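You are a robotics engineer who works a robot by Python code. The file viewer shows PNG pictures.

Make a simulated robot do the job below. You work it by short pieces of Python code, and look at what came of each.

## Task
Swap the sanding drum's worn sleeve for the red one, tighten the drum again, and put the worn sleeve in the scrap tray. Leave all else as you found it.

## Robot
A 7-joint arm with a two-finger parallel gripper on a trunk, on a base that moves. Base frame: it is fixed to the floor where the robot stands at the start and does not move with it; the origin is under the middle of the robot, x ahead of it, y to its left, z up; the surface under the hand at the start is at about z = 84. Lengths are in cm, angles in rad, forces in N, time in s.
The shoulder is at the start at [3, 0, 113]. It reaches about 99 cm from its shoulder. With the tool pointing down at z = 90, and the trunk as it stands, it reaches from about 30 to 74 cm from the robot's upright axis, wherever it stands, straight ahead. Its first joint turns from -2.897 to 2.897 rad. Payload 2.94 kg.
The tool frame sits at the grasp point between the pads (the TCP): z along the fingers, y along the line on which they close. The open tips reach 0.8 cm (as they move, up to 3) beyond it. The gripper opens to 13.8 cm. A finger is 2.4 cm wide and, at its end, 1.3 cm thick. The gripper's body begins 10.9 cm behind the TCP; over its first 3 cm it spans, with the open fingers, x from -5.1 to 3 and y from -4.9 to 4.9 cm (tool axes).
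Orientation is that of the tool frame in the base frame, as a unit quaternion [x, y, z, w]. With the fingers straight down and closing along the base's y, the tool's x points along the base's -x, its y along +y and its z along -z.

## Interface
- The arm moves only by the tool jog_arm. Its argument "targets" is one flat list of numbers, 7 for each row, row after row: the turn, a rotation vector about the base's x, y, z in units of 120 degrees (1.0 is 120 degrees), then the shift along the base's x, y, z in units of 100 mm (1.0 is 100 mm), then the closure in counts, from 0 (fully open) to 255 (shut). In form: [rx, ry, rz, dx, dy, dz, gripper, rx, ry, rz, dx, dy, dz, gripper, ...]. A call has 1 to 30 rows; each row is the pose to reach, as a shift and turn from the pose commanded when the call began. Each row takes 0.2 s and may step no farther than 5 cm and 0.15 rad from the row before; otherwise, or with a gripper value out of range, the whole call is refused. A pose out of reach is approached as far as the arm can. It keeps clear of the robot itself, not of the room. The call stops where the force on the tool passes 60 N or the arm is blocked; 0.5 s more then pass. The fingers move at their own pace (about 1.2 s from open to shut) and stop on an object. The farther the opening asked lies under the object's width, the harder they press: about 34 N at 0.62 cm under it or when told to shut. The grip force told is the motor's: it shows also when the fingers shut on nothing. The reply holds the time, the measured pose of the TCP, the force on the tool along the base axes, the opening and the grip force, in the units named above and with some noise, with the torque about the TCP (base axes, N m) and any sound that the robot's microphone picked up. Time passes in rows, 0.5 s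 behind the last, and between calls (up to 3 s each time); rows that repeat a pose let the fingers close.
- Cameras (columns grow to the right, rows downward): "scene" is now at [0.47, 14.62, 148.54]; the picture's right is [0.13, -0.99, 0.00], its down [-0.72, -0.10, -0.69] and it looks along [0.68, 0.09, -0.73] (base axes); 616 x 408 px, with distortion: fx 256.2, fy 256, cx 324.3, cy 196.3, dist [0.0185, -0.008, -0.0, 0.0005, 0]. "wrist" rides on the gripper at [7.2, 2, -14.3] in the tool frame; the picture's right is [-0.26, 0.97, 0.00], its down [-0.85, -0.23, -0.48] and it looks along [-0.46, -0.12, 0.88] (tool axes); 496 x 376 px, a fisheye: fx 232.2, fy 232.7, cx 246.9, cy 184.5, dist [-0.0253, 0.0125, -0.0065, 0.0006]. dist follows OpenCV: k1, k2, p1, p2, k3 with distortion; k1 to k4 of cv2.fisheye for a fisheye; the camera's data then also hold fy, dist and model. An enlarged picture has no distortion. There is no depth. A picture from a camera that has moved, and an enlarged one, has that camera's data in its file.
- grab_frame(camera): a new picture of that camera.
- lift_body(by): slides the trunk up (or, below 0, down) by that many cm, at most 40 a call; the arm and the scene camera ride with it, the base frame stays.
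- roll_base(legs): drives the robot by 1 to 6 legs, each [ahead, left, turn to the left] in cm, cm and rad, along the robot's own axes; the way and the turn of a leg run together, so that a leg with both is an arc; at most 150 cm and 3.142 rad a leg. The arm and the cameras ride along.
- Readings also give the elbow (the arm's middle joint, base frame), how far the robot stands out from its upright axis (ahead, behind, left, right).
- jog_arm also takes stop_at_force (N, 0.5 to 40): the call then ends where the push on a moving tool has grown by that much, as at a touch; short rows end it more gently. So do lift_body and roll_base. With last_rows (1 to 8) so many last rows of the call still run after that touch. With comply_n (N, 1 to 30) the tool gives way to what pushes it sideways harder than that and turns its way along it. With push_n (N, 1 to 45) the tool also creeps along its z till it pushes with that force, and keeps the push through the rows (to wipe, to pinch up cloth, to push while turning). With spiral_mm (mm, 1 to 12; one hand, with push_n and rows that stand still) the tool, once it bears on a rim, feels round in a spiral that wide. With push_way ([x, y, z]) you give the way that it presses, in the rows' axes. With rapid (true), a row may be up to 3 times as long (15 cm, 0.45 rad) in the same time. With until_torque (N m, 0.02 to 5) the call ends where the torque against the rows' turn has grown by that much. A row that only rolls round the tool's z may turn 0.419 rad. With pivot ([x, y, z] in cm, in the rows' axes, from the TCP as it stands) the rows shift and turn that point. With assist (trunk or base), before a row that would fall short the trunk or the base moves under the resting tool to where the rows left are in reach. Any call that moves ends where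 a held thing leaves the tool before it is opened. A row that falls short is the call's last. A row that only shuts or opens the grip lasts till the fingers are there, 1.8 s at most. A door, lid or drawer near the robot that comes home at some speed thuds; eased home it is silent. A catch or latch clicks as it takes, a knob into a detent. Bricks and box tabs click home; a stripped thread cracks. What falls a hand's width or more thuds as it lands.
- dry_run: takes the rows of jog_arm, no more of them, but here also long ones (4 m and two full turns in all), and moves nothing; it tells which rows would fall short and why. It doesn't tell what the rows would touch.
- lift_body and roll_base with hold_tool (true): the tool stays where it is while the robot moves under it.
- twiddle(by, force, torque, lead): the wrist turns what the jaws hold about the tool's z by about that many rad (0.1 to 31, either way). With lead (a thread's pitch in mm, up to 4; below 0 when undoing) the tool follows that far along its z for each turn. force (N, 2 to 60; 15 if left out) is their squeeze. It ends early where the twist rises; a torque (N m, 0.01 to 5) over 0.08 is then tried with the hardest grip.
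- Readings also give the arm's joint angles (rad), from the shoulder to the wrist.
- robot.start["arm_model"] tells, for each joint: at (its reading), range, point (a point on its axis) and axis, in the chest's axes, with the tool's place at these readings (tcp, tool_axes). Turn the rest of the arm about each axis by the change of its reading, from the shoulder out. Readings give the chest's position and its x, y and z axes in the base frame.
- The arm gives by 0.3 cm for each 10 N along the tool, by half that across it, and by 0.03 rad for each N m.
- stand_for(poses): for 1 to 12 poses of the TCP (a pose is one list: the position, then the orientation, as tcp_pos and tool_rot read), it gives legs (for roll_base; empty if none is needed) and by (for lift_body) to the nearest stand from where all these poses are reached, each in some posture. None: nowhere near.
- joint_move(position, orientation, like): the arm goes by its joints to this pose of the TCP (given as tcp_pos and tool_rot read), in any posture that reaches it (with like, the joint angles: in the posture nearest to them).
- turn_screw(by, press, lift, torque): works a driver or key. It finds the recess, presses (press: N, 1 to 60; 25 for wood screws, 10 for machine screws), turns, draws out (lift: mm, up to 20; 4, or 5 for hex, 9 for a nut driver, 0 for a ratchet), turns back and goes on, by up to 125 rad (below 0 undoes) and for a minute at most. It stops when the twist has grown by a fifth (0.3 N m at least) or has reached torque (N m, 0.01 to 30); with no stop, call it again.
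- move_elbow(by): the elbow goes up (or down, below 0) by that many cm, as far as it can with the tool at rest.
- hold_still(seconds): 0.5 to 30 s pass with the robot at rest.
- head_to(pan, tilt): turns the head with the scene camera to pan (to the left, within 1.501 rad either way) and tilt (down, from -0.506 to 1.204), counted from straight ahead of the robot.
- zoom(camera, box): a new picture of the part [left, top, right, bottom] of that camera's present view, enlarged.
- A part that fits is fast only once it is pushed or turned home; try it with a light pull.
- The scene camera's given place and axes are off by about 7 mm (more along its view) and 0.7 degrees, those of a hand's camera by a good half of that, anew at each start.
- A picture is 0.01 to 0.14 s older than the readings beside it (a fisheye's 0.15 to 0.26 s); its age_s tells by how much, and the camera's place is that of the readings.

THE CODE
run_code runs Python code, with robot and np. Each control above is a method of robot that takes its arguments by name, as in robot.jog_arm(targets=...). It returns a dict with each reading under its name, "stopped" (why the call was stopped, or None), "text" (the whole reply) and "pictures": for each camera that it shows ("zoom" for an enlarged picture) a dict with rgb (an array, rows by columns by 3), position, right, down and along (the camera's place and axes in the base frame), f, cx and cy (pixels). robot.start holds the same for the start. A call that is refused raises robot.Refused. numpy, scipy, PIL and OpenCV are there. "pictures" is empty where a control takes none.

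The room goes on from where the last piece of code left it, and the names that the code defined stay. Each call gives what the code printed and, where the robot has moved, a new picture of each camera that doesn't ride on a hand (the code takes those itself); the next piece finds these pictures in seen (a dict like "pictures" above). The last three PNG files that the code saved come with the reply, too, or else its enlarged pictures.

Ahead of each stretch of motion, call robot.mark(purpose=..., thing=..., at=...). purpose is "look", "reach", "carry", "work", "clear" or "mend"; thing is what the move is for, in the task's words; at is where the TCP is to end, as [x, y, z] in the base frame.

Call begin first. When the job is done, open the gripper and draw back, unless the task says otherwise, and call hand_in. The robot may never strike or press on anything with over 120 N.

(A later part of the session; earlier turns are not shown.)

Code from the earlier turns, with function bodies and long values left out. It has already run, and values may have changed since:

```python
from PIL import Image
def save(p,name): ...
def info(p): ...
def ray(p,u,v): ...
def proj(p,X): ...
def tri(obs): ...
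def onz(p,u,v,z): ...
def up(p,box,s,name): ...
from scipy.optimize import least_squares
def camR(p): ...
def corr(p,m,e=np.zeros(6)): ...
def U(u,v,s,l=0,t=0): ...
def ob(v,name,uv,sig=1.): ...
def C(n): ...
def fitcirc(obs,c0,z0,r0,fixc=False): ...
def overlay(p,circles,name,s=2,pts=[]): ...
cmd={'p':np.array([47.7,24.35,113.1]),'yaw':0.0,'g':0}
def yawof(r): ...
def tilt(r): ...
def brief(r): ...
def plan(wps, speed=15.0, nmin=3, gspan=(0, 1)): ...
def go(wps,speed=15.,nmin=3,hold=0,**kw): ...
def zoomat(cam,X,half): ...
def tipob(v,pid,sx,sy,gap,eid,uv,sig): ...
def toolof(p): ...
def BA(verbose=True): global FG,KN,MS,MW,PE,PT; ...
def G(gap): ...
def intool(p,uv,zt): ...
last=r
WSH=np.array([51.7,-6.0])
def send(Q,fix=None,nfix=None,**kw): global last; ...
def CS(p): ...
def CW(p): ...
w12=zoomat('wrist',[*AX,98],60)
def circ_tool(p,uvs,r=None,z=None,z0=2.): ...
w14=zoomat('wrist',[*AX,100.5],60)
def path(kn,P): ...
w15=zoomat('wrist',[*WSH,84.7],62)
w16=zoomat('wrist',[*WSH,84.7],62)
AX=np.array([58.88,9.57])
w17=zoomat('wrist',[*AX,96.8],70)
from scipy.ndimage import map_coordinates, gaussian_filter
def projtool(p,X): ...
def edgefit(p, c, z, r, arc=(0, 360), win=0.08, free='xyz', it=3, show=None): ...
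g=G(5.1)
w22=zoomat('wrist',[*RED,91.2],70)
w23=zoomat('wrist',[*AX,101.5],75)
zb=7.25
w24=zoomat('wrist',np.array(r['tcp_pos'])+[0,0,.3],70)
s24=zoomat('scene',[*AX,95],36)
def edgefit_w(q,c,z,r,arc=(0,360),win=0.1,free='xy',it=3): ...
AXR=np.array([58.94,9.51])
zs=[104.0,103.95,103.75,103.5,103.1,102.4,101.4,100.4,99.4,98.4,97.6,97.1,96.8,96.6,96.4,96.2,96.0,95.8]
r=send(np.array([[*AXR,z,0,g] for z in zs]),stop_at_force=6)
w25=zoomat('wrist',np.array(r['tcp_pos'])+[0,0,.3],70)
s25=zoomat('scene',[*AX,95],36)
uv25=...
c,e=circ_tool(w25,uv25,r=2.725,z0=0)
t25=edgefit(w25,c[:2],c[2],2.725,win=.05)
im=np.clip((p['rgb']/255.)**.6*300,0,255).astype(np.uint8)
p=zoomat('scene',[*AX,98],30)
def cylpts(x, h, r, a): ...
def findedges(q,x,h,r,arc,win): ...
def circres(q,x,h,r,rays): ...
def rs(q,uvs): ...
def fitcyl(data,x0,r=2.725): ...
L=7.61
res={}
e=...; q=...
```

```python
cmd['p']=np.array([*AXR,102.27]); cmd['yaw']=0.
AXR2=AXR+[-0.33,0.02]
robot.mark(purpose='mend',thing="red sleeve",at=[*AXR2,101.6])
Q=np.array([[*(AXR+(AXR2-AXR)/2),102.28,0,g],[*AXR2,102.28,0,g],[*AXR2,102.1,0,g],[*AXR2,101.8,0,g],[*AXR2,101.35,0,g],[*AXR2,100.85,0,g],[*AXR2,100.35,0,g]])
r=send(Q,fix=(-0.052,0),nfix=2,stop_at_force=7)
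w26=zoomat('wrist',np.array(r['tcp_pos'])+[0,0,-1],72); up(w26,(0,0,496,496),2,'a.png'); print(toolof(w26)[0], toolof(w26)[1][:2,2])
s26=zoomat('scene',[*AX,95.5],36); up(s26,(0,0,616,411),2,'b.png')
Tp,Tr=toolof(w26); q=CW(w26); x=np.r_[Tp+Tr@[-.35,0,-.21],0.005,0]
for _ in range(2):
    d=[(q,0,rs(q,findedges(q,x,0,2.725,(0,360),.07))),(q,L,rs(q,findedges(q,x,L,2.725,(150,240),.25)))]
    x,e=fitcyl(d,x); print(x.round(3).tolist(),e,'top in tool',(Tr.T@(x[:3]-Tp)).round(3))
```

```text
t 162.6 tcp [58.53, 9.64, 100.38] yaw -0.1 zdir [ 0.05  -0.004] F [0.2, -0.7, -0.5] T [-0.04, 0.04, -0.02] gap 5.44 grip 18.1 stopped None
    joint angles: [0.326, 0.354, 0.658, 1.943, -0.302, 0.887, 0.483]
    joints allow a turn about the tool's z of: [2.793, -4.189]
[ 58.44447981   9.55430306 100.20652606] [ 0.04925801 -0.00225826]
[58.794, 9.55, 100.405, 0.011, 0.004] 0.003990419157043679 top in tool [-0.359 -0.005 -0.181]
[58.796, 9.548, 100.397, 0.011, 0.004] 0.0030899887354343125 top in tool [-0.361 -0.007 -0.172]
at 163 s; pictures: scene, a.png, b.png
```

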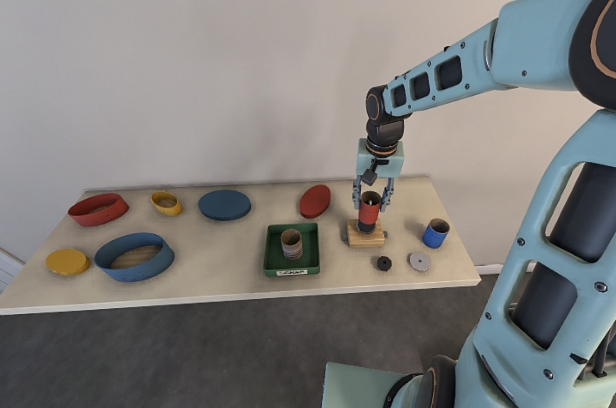

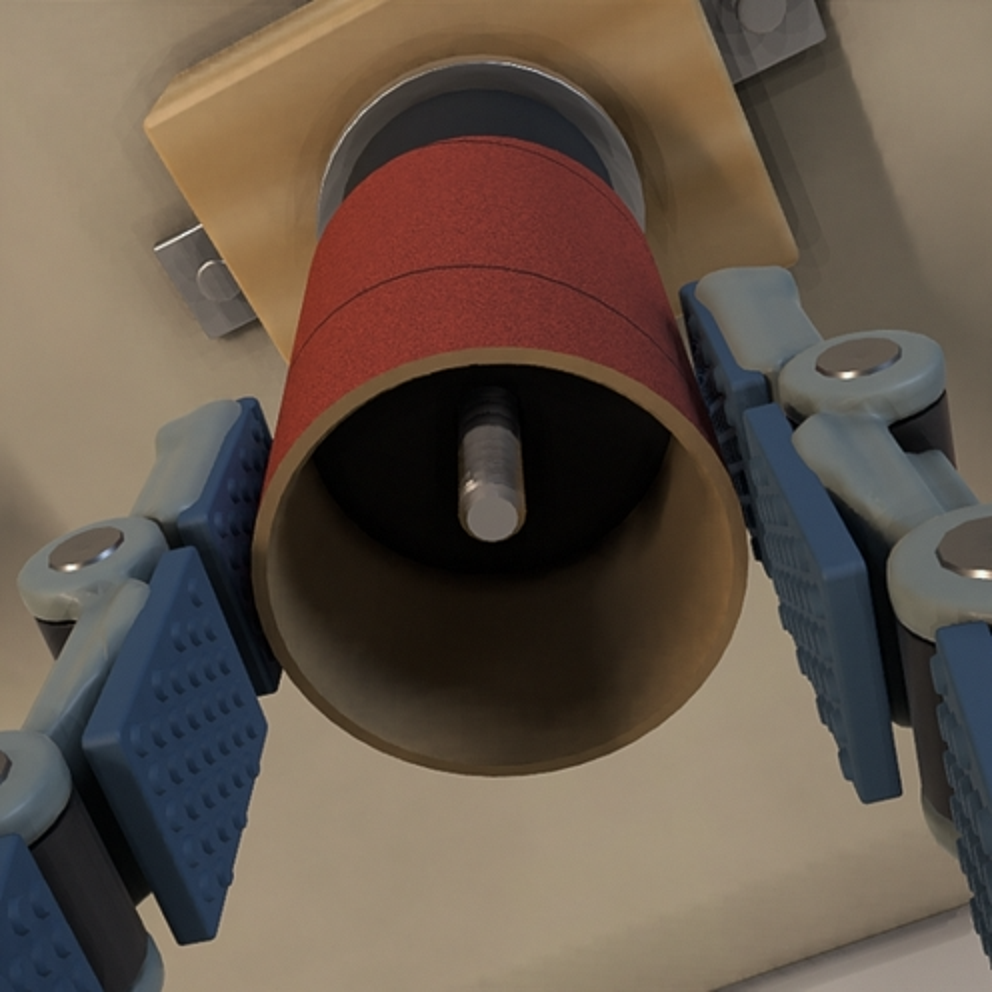

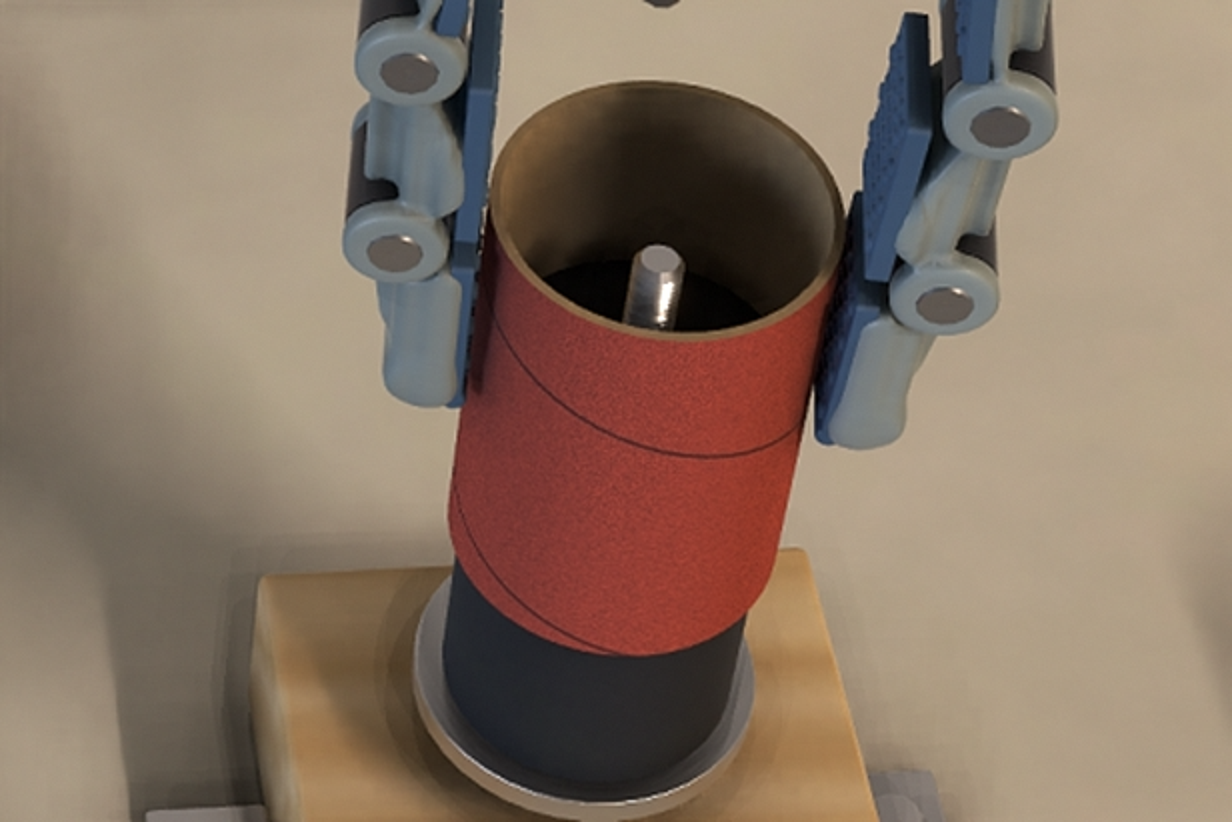

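```python
AXR3=AXR2+[-0.02,0]
robot.mark(purpose='work',thing="red sleeve",at=[*AXR3,96.7])
zs=[100.0,99.5,99.0,98.5,98.0,97.55,97.2,96.95,96.75,96.55,96.35,96.15,95.95]
r=send(np.array([[*AXR3,z,0,g] for z in zs]),fix=(-0.007,0),nfix=2,stop_at_force=6)
w27=zoomat('wrist',np.array(r['tcp_pos'])+[0,0,-1],72); up(w27,(0,0,496,496),2,'a.png'); print(toolof(w27)[0], toolof(w27)[1][:2,2])
s27=zoomat('scene',[*AX,95],36); up(s27,(0,0,616,411),2,'b.png')
```

```text
t 165.8 tcp [58.63, 9.56, 96.57] yaw -0.1 zdir [ 0.06  -0.002] F [0.2, 0.1, 0.4] T [0.02, 0.06, 0.0] gap 5.55 grip 21.8 stopped stopped in row 13: the force on the tool changed by as much as was asked; the commanded pose now lies on the row's line, as far along as the tool got
    joint angles: [0.288, 0.412, 0.614, 1.99, -0.36, 0.782, 0.532]
    joints allow a turn about the tool's z of: [3.665, -4.189]
    stopped in row 13: the force on the tool changed by as much as was asked; the commanded pose now lies on the row's line, as far along as the tool got
[58.55350617  9.63991917 96.54240308] [ 0.05809835 -0.00011833]
at 166 s; pictures: scene, a.png, b.png
```

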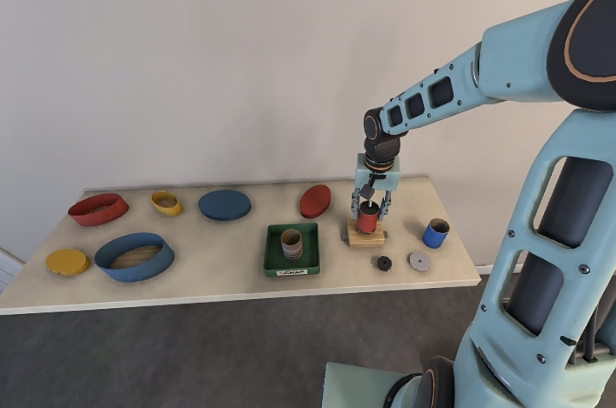

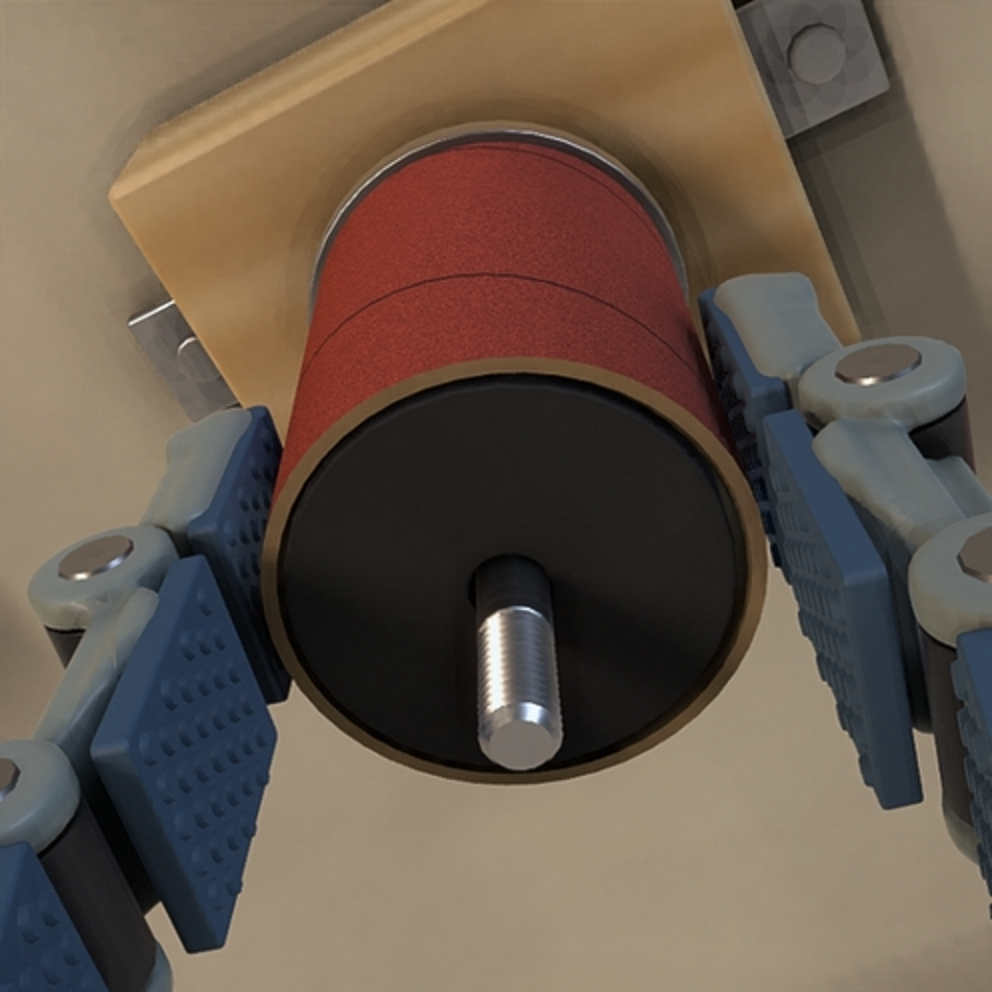

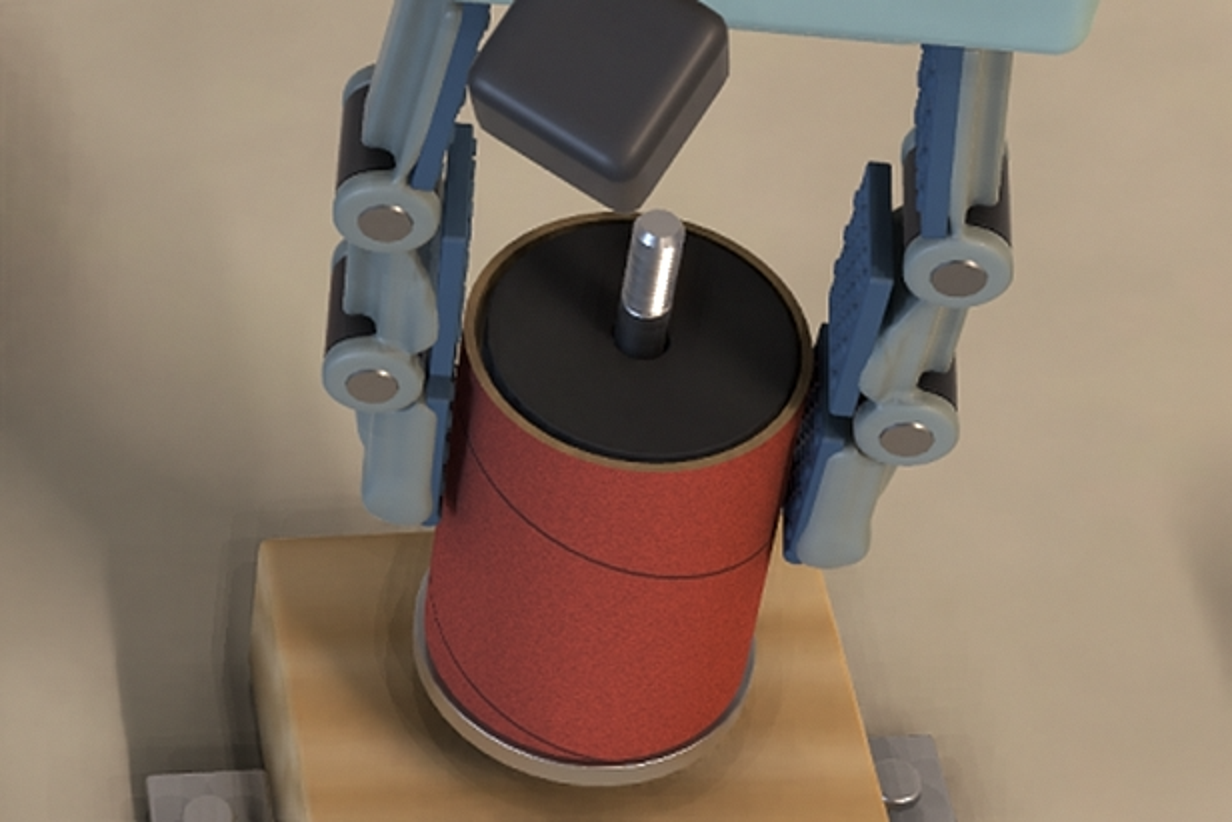

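```python
uv16=[U(*uv,2) for uv in [(239,520),(265,422),(345,330),(455,289),(535,288),(655,330),(730,420),(756,520),(735,615),(650,715),(510,759),(390,740),(295,675),(250,590)]]
c,e=circ_tool(w16,uv16,r=2.77); Tp,Tr=toolof(w16); print(c,e,(Tp+Tr@c).round(2))
uv15=[U(*uv,2) for uv in [(234,490),(258,392),(345,294),(455,250),(540,249),(660,295),(740,390),(766,490),(740,595),(650,695),(510,735),(390,713),(295,648),(247,570)]]
c,e=circ_tool(w15,uv15,r=2.77); Tp,Tr=toolof(w15); print(c,e,(Tp+Tr@c).round(2))
cmd['p']=np.array([*AXR3,96.55]); cmd['yaw']=0.
robot.mark(purpose='clear',thing="red sleeve",at=[*AXR3,97.2])
go_=G(7.2)
r=send(np.array([[*AXR3,96.55,0,G(6.8)],[*AXR3,97.3,0,go_]]))
robot.mark(purpose='reach',thing="sanding drum's washer",at=[*WSH,87.15])
r=send(path([2,4,7,10,13,16,18],[[58.55,9.5,101.2,0,go_],[57.9,8.2,104.6,0,go_],[54,0.3,102.8,0,go_],[51.9,-5.3,95.5,0,go_],[*WSH,90,0,go_],[*WSH,87.6,0,G(6.8)],[*WSH,87.2,0,G(6.6)]]),fix=(0.058,-0.001),nfix=9)
w28=zoomat('wrist',[*WSH,84.7],62); up(w28,(0,0,496,496),2,'a.png'); print(toolof(w28)[0], toolof(w28)[1][:2,2])
s28=zoomat('scene',[*AX,95],36); up(s28,(0,0,616,411),2,'b.png')
```

```text
[0.036 0.026 2.492] 0.026 [51.7  -6.   85.21]
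[0.018 0.044 2.033] 0.031 [51.51 -5.88 85.05]
t 167.2 tcp [58.7, 9.6, 97.18] yaw -0.0 zdir [ 0.058 -0.002] F [0.3, -0.1, -0.4] T [0.01, 0.0, -0.01] gap 7.17 grip 0.1 stopped None
    joint angles: [0.293, 0.401, 0.62, 1.981, -0.347, 0.801, 0.522]
    joints allow a turn about the tool's z of: [3.665, -4.189]
t 171.0 tcp [51.73, -5.96, 87.04] yaw -0.1 zdir [0.    0.006] F [0.2, 0.5, 0.1] T [-0.02, 0.03, -0.02] gap 6.61 grip 0.0 stopped None
    joint angles: [0.532, 0.478, 0.419, 2.234, -0.391, 0.497, 0.19]
    joints allow a turn about the tool's z of: [4.189, -3.84]
[51.78719066 -5.91781561 86.96964434] [-0.00067681  0.00792406]
at 171 s; pictures: scene, a.png, b.png
```

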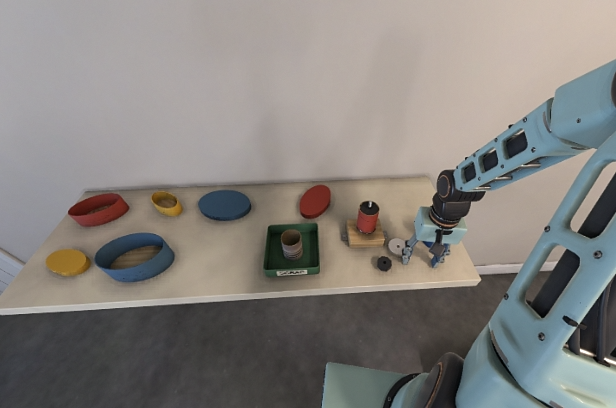

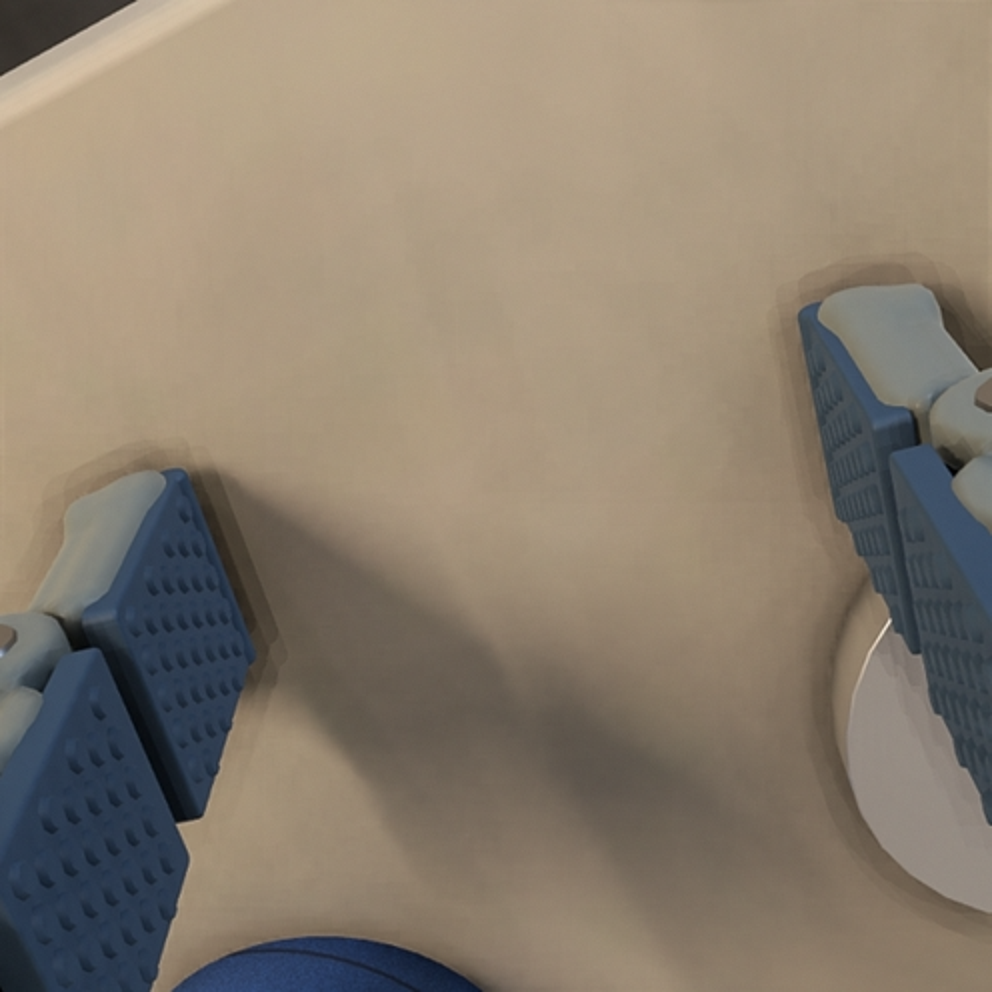

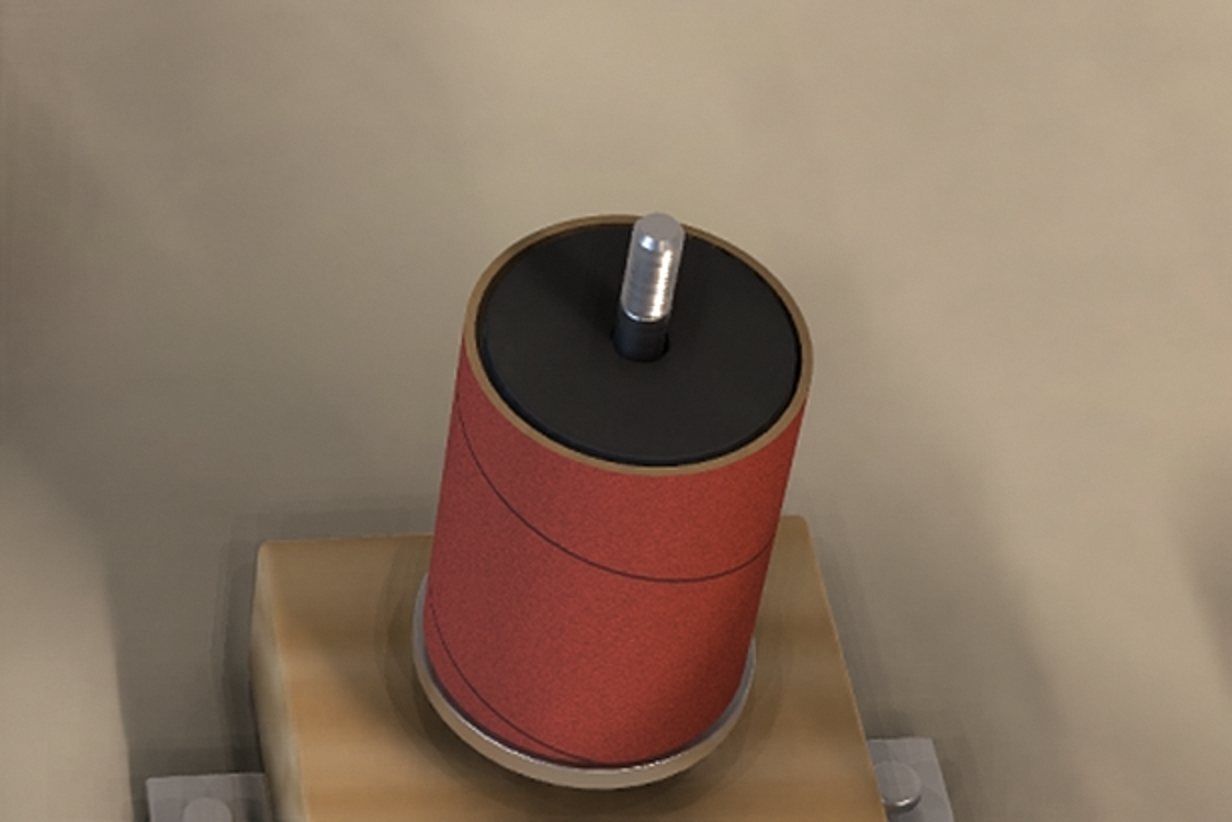

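```python
print(last['text'])
w29f=robot.grab_frame(camera='wrist')['pictures']['wrist']; up(w29f,(0,0,496,376),2,'a.png')
s29=zoomat('scene',[54,0,85],54); up(s29,(0,0,616,411),2,'b.png')
w29=zoomat('wrist',[55,0,85],70); up(w29,(0,0,496,496),2,'c.png')
```

```text
time_s: 171.0
tcp_pos: [51.73, -5.96, 87.04]
tool_rot: [0.001, 1.0, 0.003, 0.0]
wrist_force: [0.2, 0.5, 0.1]
ft_torque: [-0.02, 0.03, -0.02]
finger_gap: 6.61
grip_force: 0.0
joint angles: [0.532, 0.478, 0.419, 2.234, -0.391, 0.497, 0.19]
elbow: [32.09, -8.75, 143.5]
joints allow a turn about the tool's z of: [4.189, -3.84]
trunk travel left (down, up): [-34.9, 10.4]
robot x, y, heading: [12.29, 0.08, -0.002]
stands out: [44.9, 28.3, 28.3, 28.3]
chest position: [11.94, 0.04, 112.89]
chest axes: [[1.0, -0.0018, 0.0], [0.0018, 1.0, 0.0], [0.0, 0.0, 1.0]]
head pan, tilt: [0.131, 0.817]
at 171 s; pictures: a.png, b.png, c.png
```

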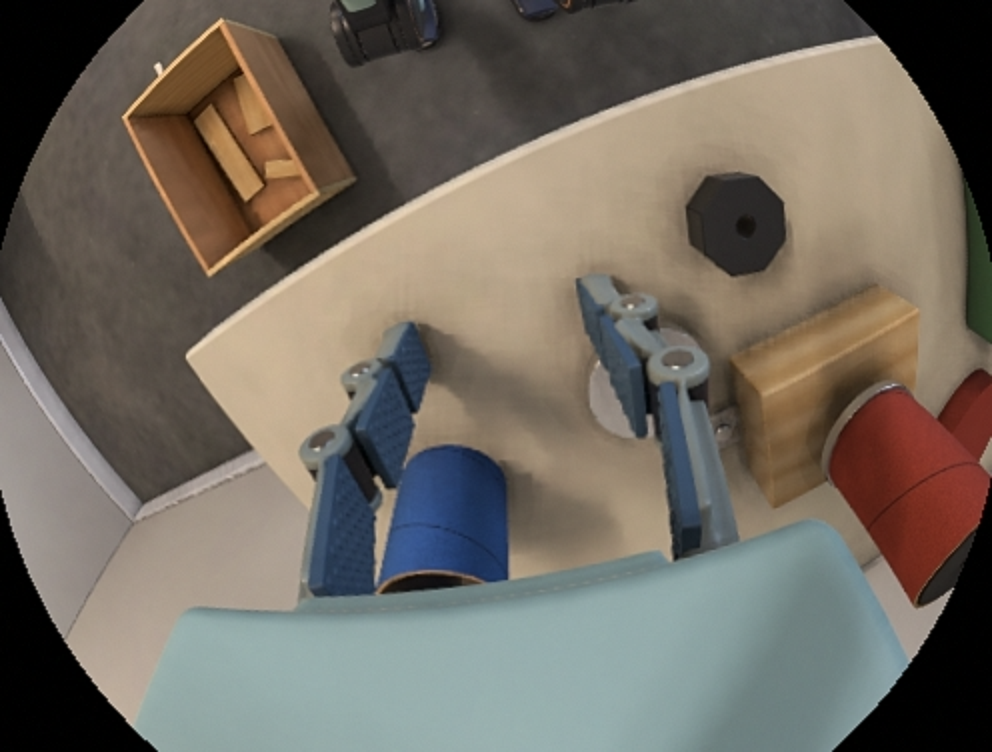

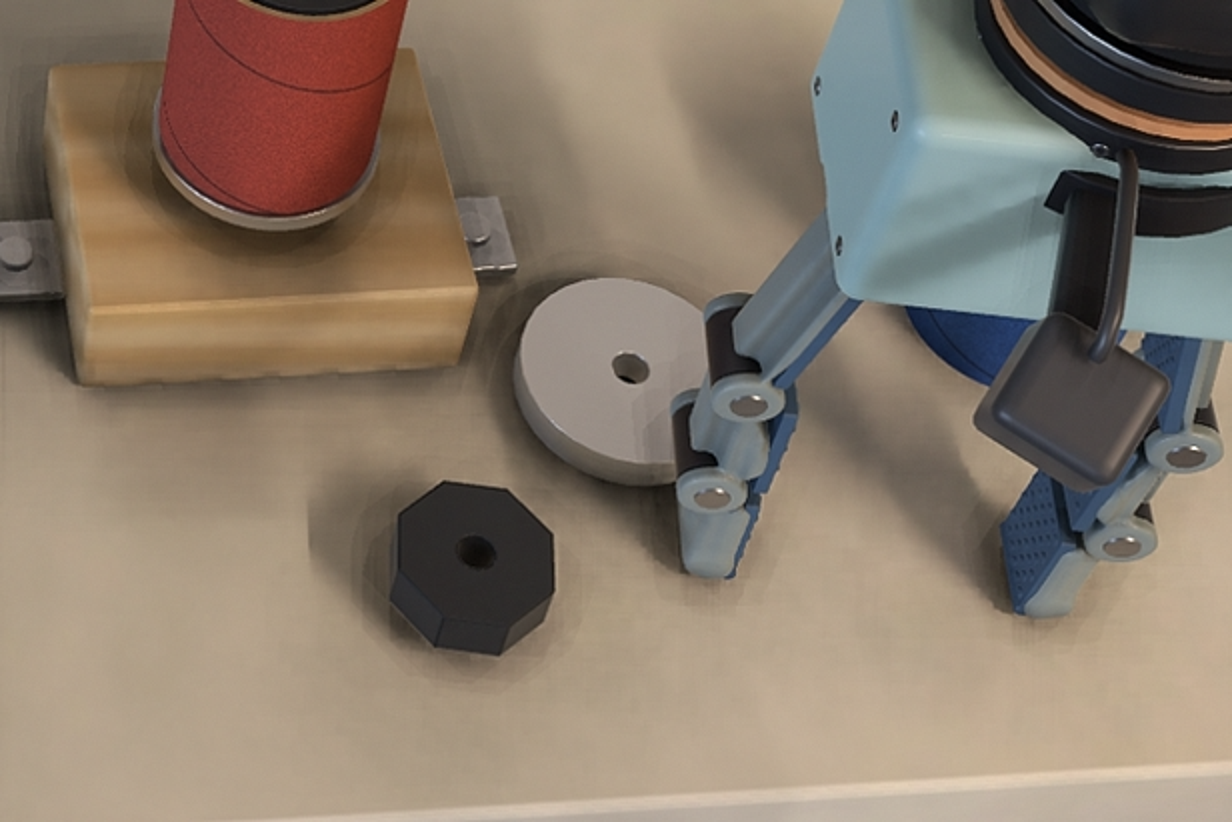

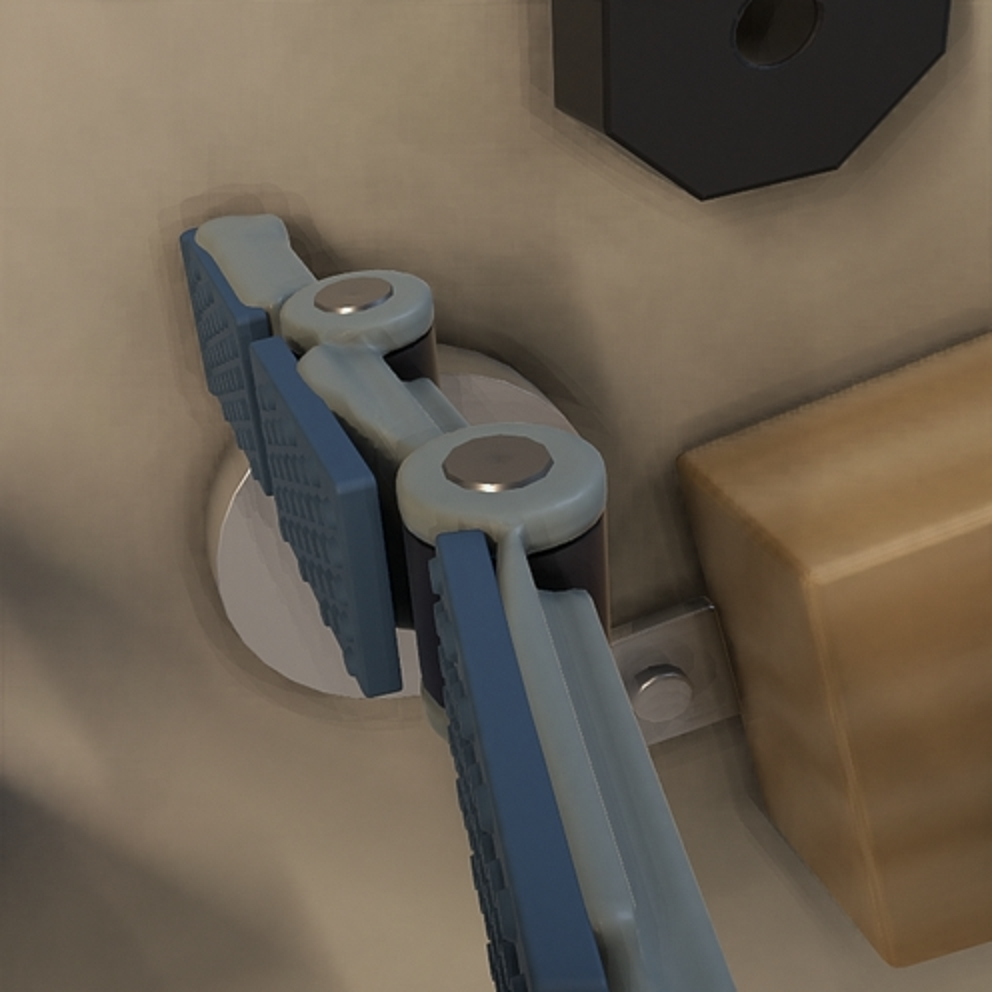

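```python
q=CS(s29)
print('nut (ref)',onz(q,*U(476,551,2),86.1).round(2),onz(CW(w29),*U(779,25,2),86.1).round(2))
print('washer hole',onz(q,*U(630,368,2),84.75).round(2))
print('washer wrist',edgefit_w(CW(w29),onz(q,*U(630,368,2),84.75)[:2],84.75,2.78,arc=(-100,-10),win=.4))
P=np.array([onz(CW(w29),*U(*uv,2),84.75)[:2] for uv in [(248,470),(218,545),(235,620),(290,676),(355,696),(445,375),(505,383),(560,415)]])
s=least_squares(lambda x:np.hypot(*(P-x[:2]).T)-x[2],[56,0,2.8]); print(s.x.round(2),s.fun.round(2))
print('block corner',onz(q,*U(459,363,2),83.65).round(2),onz(CW(w29),*U(679,458,2),83.65).round(2),'tab',onz(q,*U(516,268,2),83.95).round(2),onz(q,*U(499,196,2),83.95).round(2))
print('blue',onz(CW(w29f),*U(455,447,2),83.65).round(2))
```

```text
nut (ref) [49.19  3.96 86.1 ] [49.28  4.16 86.1 ]
washer hole [55.8  -0.35 84.75]
washer wrist (array([55.888, -0.254, 84.75 ,  2.78 ]), 0.0017, 67)
[55.9  -0.22  2.77] [ 0.02  0.02 -0.03 -0.    0.01 -0.03  0.    0.01]
block corner [56.11  3.82 83.65] [56.2   4.2  83.65] tab [59.12  2.29 83.95] [61.45  2.66 83.95]
blue [57.38 -9.71 83.65]
at 171 s; pictures: none, as the robot has not moved
```

```python
print('blue',onz(C('s2'),436,170,91.27).round(2))
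W2=np.array([55.9,-0.2]); h=np.pi/2
cmd['p']=np.array([51.74,-5.96,87.08])
robot.mark(purpose='mend',thing="sanding drum's washer",at=[*W2,88.7])
go_=G(7.0)
Q=path([2,4,8,12,14,15],[[51.7,-5.9,89.6,0.05,go_],[52.1,-5.0,91.8,0.3,go_],[54.3,-1.8,92.3,0.87,go_],[55.8,-0.3,90.2,1.42,go_],[*W2,88.95,1.55,go_],[*W2,88.7,h,go_]])
print(np.diff(Q[:,3]).max())
r=send(Q,fix=(0,0.004),nfix=4)
w30=zoomat('wrist',[*W2,84.7],66); up(w30,(0,0,496,496),2,'a.png'); print(toolof(w30)[0], toolof(w30)[1][:2,2])
```

```text
blue [ 59.73 -10.64  91.27]
0.15378577170891417
Traceback (most recent call last):
  File "code43", line 9, in <module>
    r=send(Q,fix=(0,0.004),nfix=4)
  File "code19", line 12, in send
    r=robot.jog_arm(targets=[float(x) for x in rows],**kw); last=r
Refused: row 10 steps farther than a row can; nothing moved
at 171 s; pictures: scene
```

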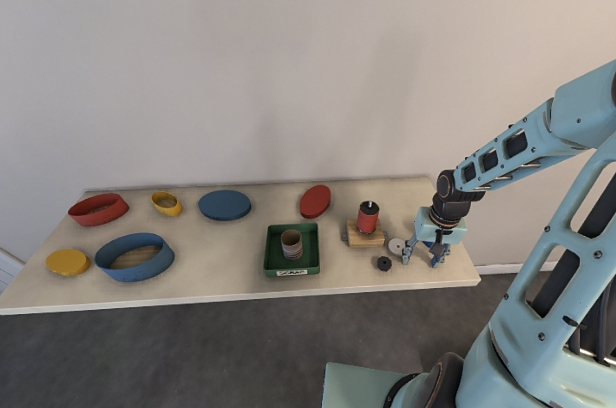

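```python
Q[:,3]=np.cumsum([0.01,0.05,0.11]+[0.14]*9+[0.09,0.04,0.0108]); print(Q[-1,3])
r=send(Q,fix=(0,0.004),nfix=3)
w30=zoomat('wrist',[*W2,84.7],66); up(w30,(0,0,496,496),2,'a.png'); print(toolof(w30)[0], toolof(w30)[1][:2,2])
```

```text
1.5708000000000006
t 174.5 tcp [55.88, -0.14, 88.87] yaw 89.8 zdir [0.    0.003] F [0.0, -0.4, 0.6] T [-0.01, 0.01, 0.0] gap 7.01 grip 0.1 stopped None
    joint angles: [0.663, 0.607, 0.789, 2.112, -0.679, 0.693, -0.988]
    joints allow a turn about the tool's z of: [5.585, -2.443]
[55.8639637  -0.11813136 88.7245347 ] [0.00053018 0.00325041]
at 174 s; pictures: scene, a.png
```

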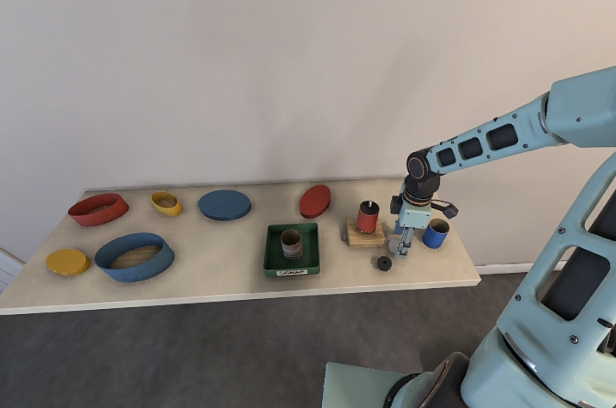

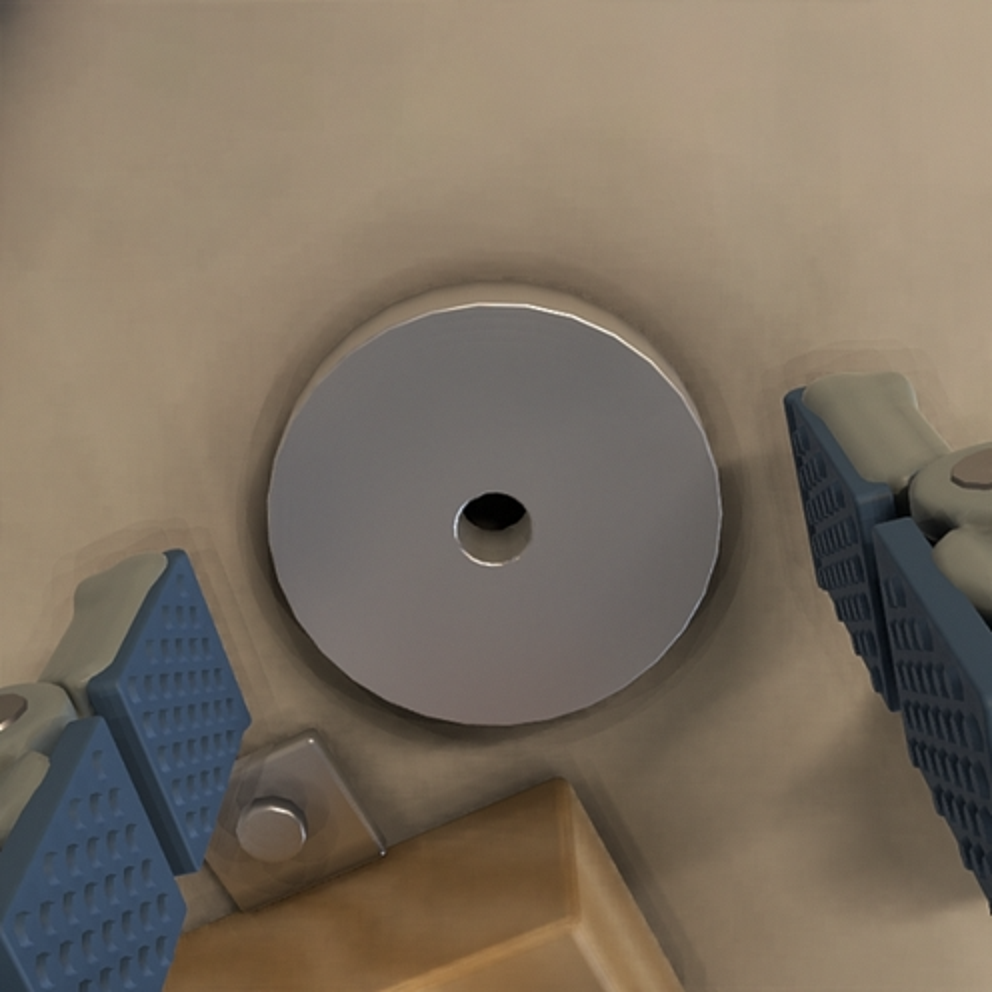

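```python
uv30=[U(*uv,2) for uv in [(267,515),(285,432),(345,352),(420,313),(480,304),(560,311),(650,360),(708,440),(722,510),(703,600),(640,678),(560,717),(490,725),(400,706),(320,650),(280,580)]]
c,e=circ_tool(w30,uv30,r=2.77,z0=4); Tp,Tr=toolof(w30); print(c,e,(Tp+Tr@c).round(2))
c2,e=circ_tool(w30,uv30,z=88.78-84.8); print(c2,e)
d=Tr@np.array([(c[0]+c2[0])/2,(c[1]+c2[1])/2,0]); print(d.round(2))
W3=W2+d[:2]+[0,0.02]
robot.mark(purpose='reach',thing="sanding drum's washer",at=[*W3,87.03])
gw=G(5.0)
r=send(np.array([[*W3,88.2,h,G(6.9)],[*W3,87.5,h,G(6.7)],[*W3,87.12,h,G(6.5)],[*W3,87.03,h,G(6.2)]]),stop_at_force=6)
if r['stopped'] is None:
    r=send(np.array([[*W3,87.03,h,gw],[*W3,87.03,h,gw]]))
w31=zoomat('wrist',[*W2,84.7],62); up(w31,(0,0,496,496),2,'a.png'); print(toolof(w31)[0], toolof(w31)[1][:2,2])
```

```text
[ 0.201 -0.044  3.694] 0.024 [55.91 -0.31 85.03]
[ 0.089 -0.073  2.814] 0.025
[ 0.06 -0.15 -0.  ]
t 176.1 tcp [55.97, -0.27, 87.11] yaw 89.8 zdir [0.    0.006] F [0.3, -0.1, -0.3] T [-0.01, 0.01, -0.03] gap 6.16 grip 0.0 stopped None
    joint angles: [0.634, 0.641, 0.749, 2.11, -0.716, 0.661, -0.963]
    joints allow a turn about the tool's z of: [5.585, -2.443]
t 177.1 tcp [55.97, -0.27, 87.11] yaw 89.8 zdir [0.    0.003] F [0.2, -0.5, 0.6] T [-0.02, 0.04, -0.04] gap 5.48 grip 25.5 stopped None
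    mean force: [-0.06, 0.04, 0.02]
    joint angles: [0.634, 0.641, 0.749, 2.11, -0.716, 0.663, -0.963]
    joints allow a turn about the tool's z of: [5.585, -2.443]
[55.87668169 -0.39086957 87.10340778] [-0.00085964  0.0021037 ]
at 177 s; pictures: scene, a.png
```

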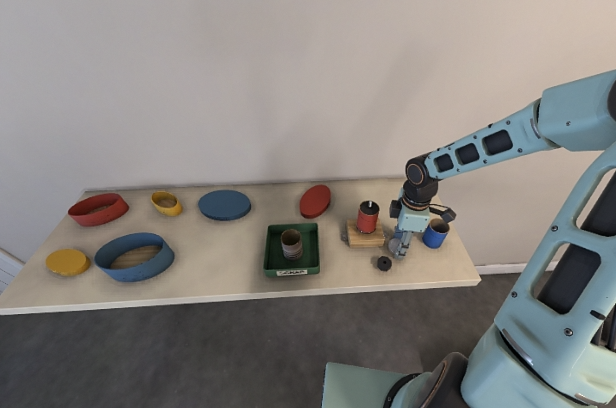

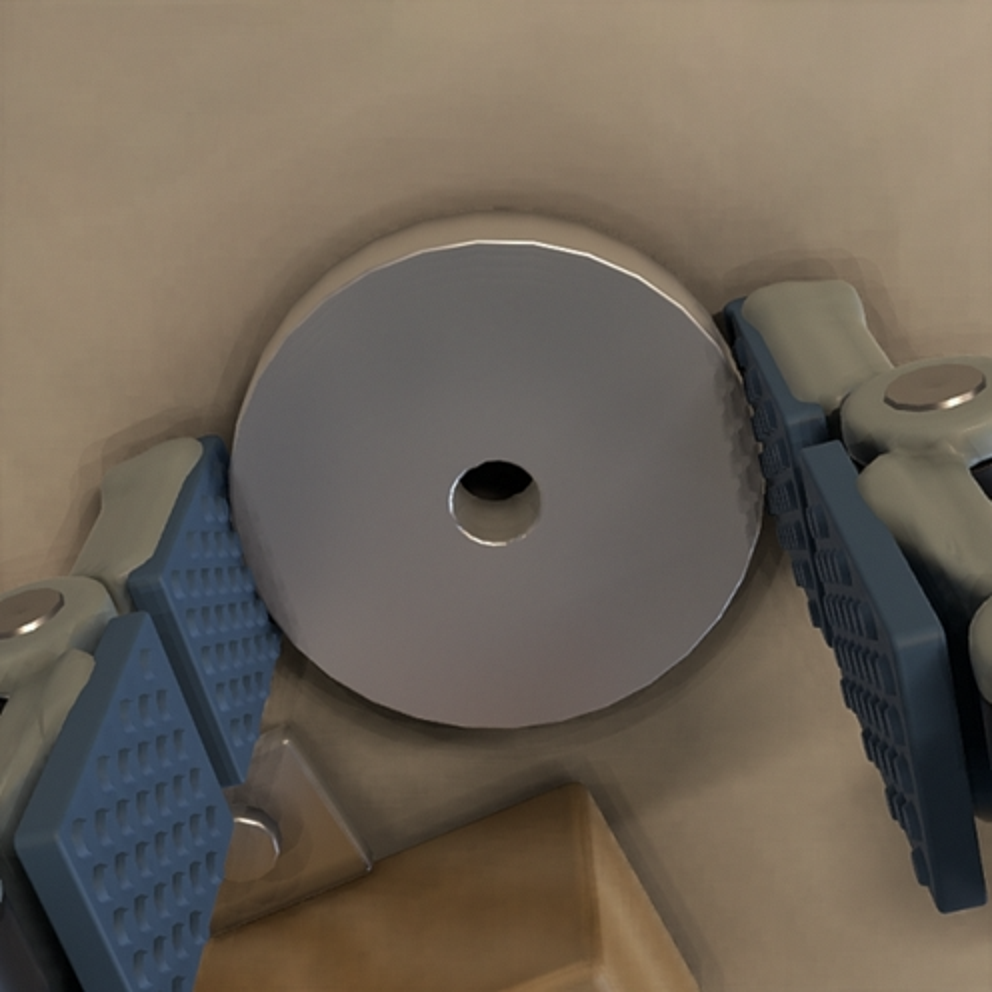

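```python
AXW2=np.array([58.92,9.57])
robot.mark(purpose='carry',thing="sanding drum's washer",at=[*AXW2,100.3])
Q=path([2,5,8,11,14,16,17],[[*W3,89.3,0,gw],[55.9,-0.3,97.5,0,gw],[56.4,1.6,103.9,0,gw],[58.1,6.9,105.2,0,gw],[58.9,9.5,104.2,0,gw],[*AXW2,103.3,0,gw],[*AXW2,103.15,0,gw]])
Q[:,3]=h-np.cumsum([0.01,0.05,0.11]+[0.14]*9+[0.09,0.04,0.0108,0,0]); Q[-3:,3]=0
r=send(Q,fix=(0,0.003),nfix=1)
w32=zoomat('wrist',[*AX,100.5],60); up(w32,(0,0,496,496),2,'a.png'); print(toolof(w32)[0], toolof(w32)[1][:2,2])
s32=zoomat('scene',[*AX,98],36); up(s32,(0,0,616,411),2,'b.png')
```

```text
t 180.7 tcp [58.88, 9.61, 103.08] yaw 0.3 zdir [-0.002 -0.002] F [0.4, 0.8, -0.7] T [0.03, -0.02, -0.02] gap 5.48 grip 25.6 stopped None
    joint angles: [0.37, 0.368, 0.714, 1.848, -0.279, 1.03, 0.45]
    joints allow a turn about the tool's z of: [2.793, -4.189]
[ 58.82776151   9.56361013 103.12053499] [-0.00289252 -0.00067346]
at 181 s; pictures: scene, a.png, b.png
```

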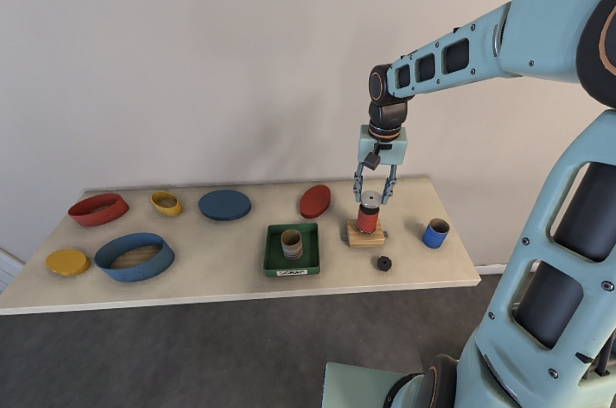

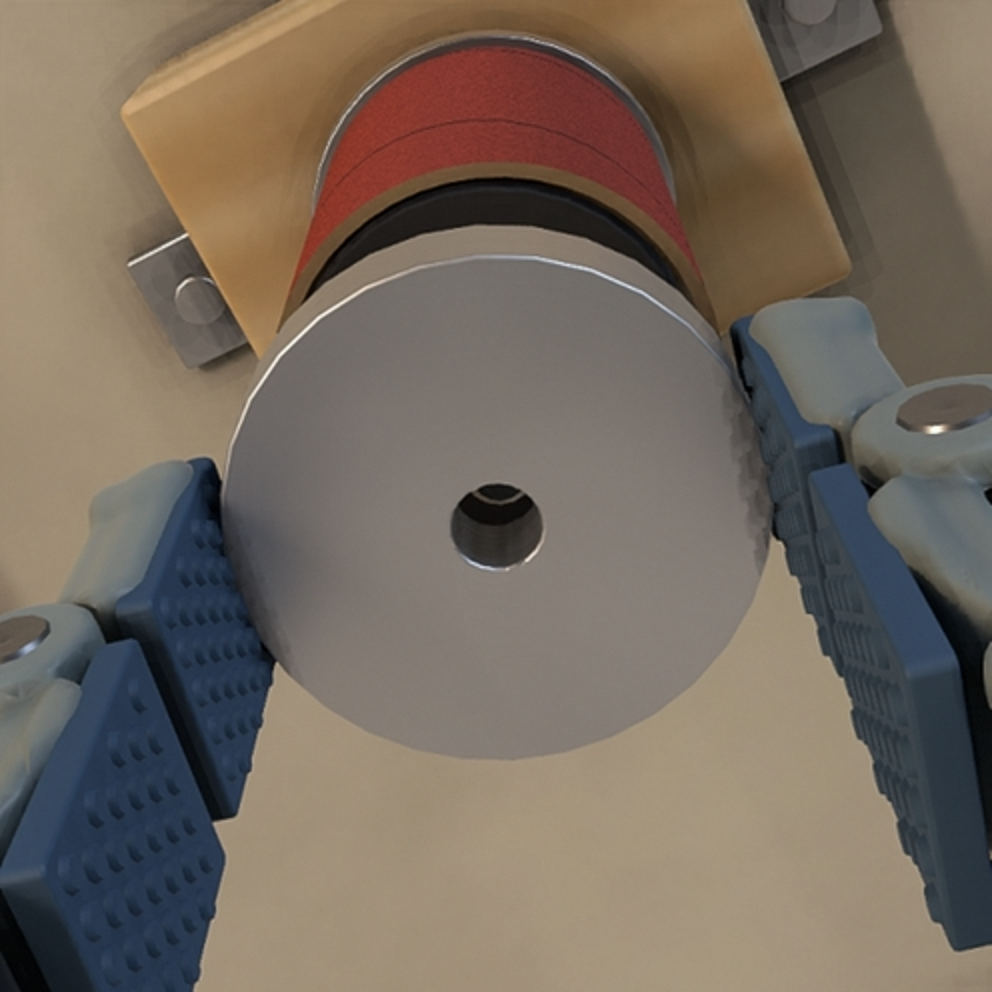

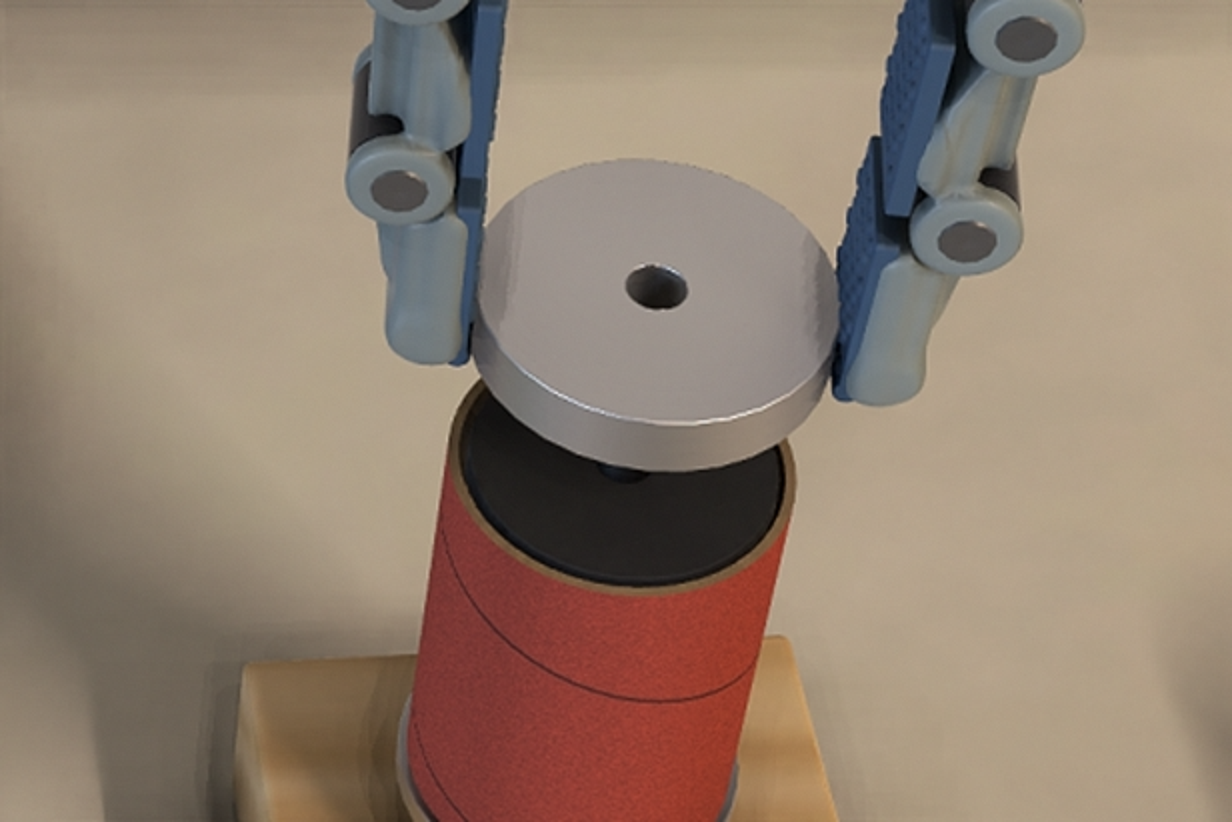

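```python
p=zoomat('wrist',[*AX,100.5],20); w32z=p
im=np.clip((p['rgb']/255.)**.6*300,0,255).astype(np.uint8); Image.fromarray(im).resize((992,992),Image.BICUBIC).save('a.png')
for nm,wp,hole,apex,zt in (('14',w14,(500,543),(493,517),103.52),('32',w32,(497,527),(499,504),103.1)):
    for zw in (2.1,2.3):
        print(nm,zw,'hole',intool(wp,U(*hole,2),zw).round(3),end=' ')
    a=intool(wp,U(*apex,2),zt-99.3+0.1); print('stud',(a+0.4*np.array([.96,.27,0])).round(3), 'drum',edgefit(wp,[0,0],zt-96.85,2.56,arc=(-25,55),win=.14,free='xy'))
print('w12 stud top', [intool(w12,U(508,544,2),z).round(3) for z in (0.8,1.0,1.2)], 'hole',[intool(w12,U(506,478,2),z).round(3) for z in (2.1,2.3)])
print('w17 stud top', [intool(w17,U(504,651,2),z).round(3) for z in (-3.0,-2.8)], 'base',[intool(w17,U(503,508,2),z).round(3) for z in (-.45,-.25)])
```

```text
14 2.1 hole [-0.014  0.037  2.1  ] 14 2.3 hole [-0.103  0.015  2.3  ] stud [-0.279 -0.085  4.32 ] drum (array([-0.091, -0.088,  6.67 ,  2.56 ]), 0.0006, 90)
32 2.1 hole [0.073 0.028 2.1  ] 32 2.3 hole [-0.014  0.007  2.3  ] stud [-0.066  0.038  3.9  ] drum (array([0.029, 0.06 , 6.25 , 2.56 ]), 0.0002, 90)
w12 stud top [array([0.106, 0.126, 0.8  ]), array([0.012, 0.104, 1.   ]), array([-0.083,  0.082,  1.2  ])] hole [array([0.206, 0.151, 2.1  ]), array([0.12 , 0.132, 2.3  ])]
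w17 stud top [array([-0.074, -0.066, -3.   ]), array([-0.204, -0.098, -2.8  ])] base [array([-0.003, -0.033, -0.45 ]), array([-0.107, -0.059, -0.25 ])]
at 181 s; pictures: a.png
```

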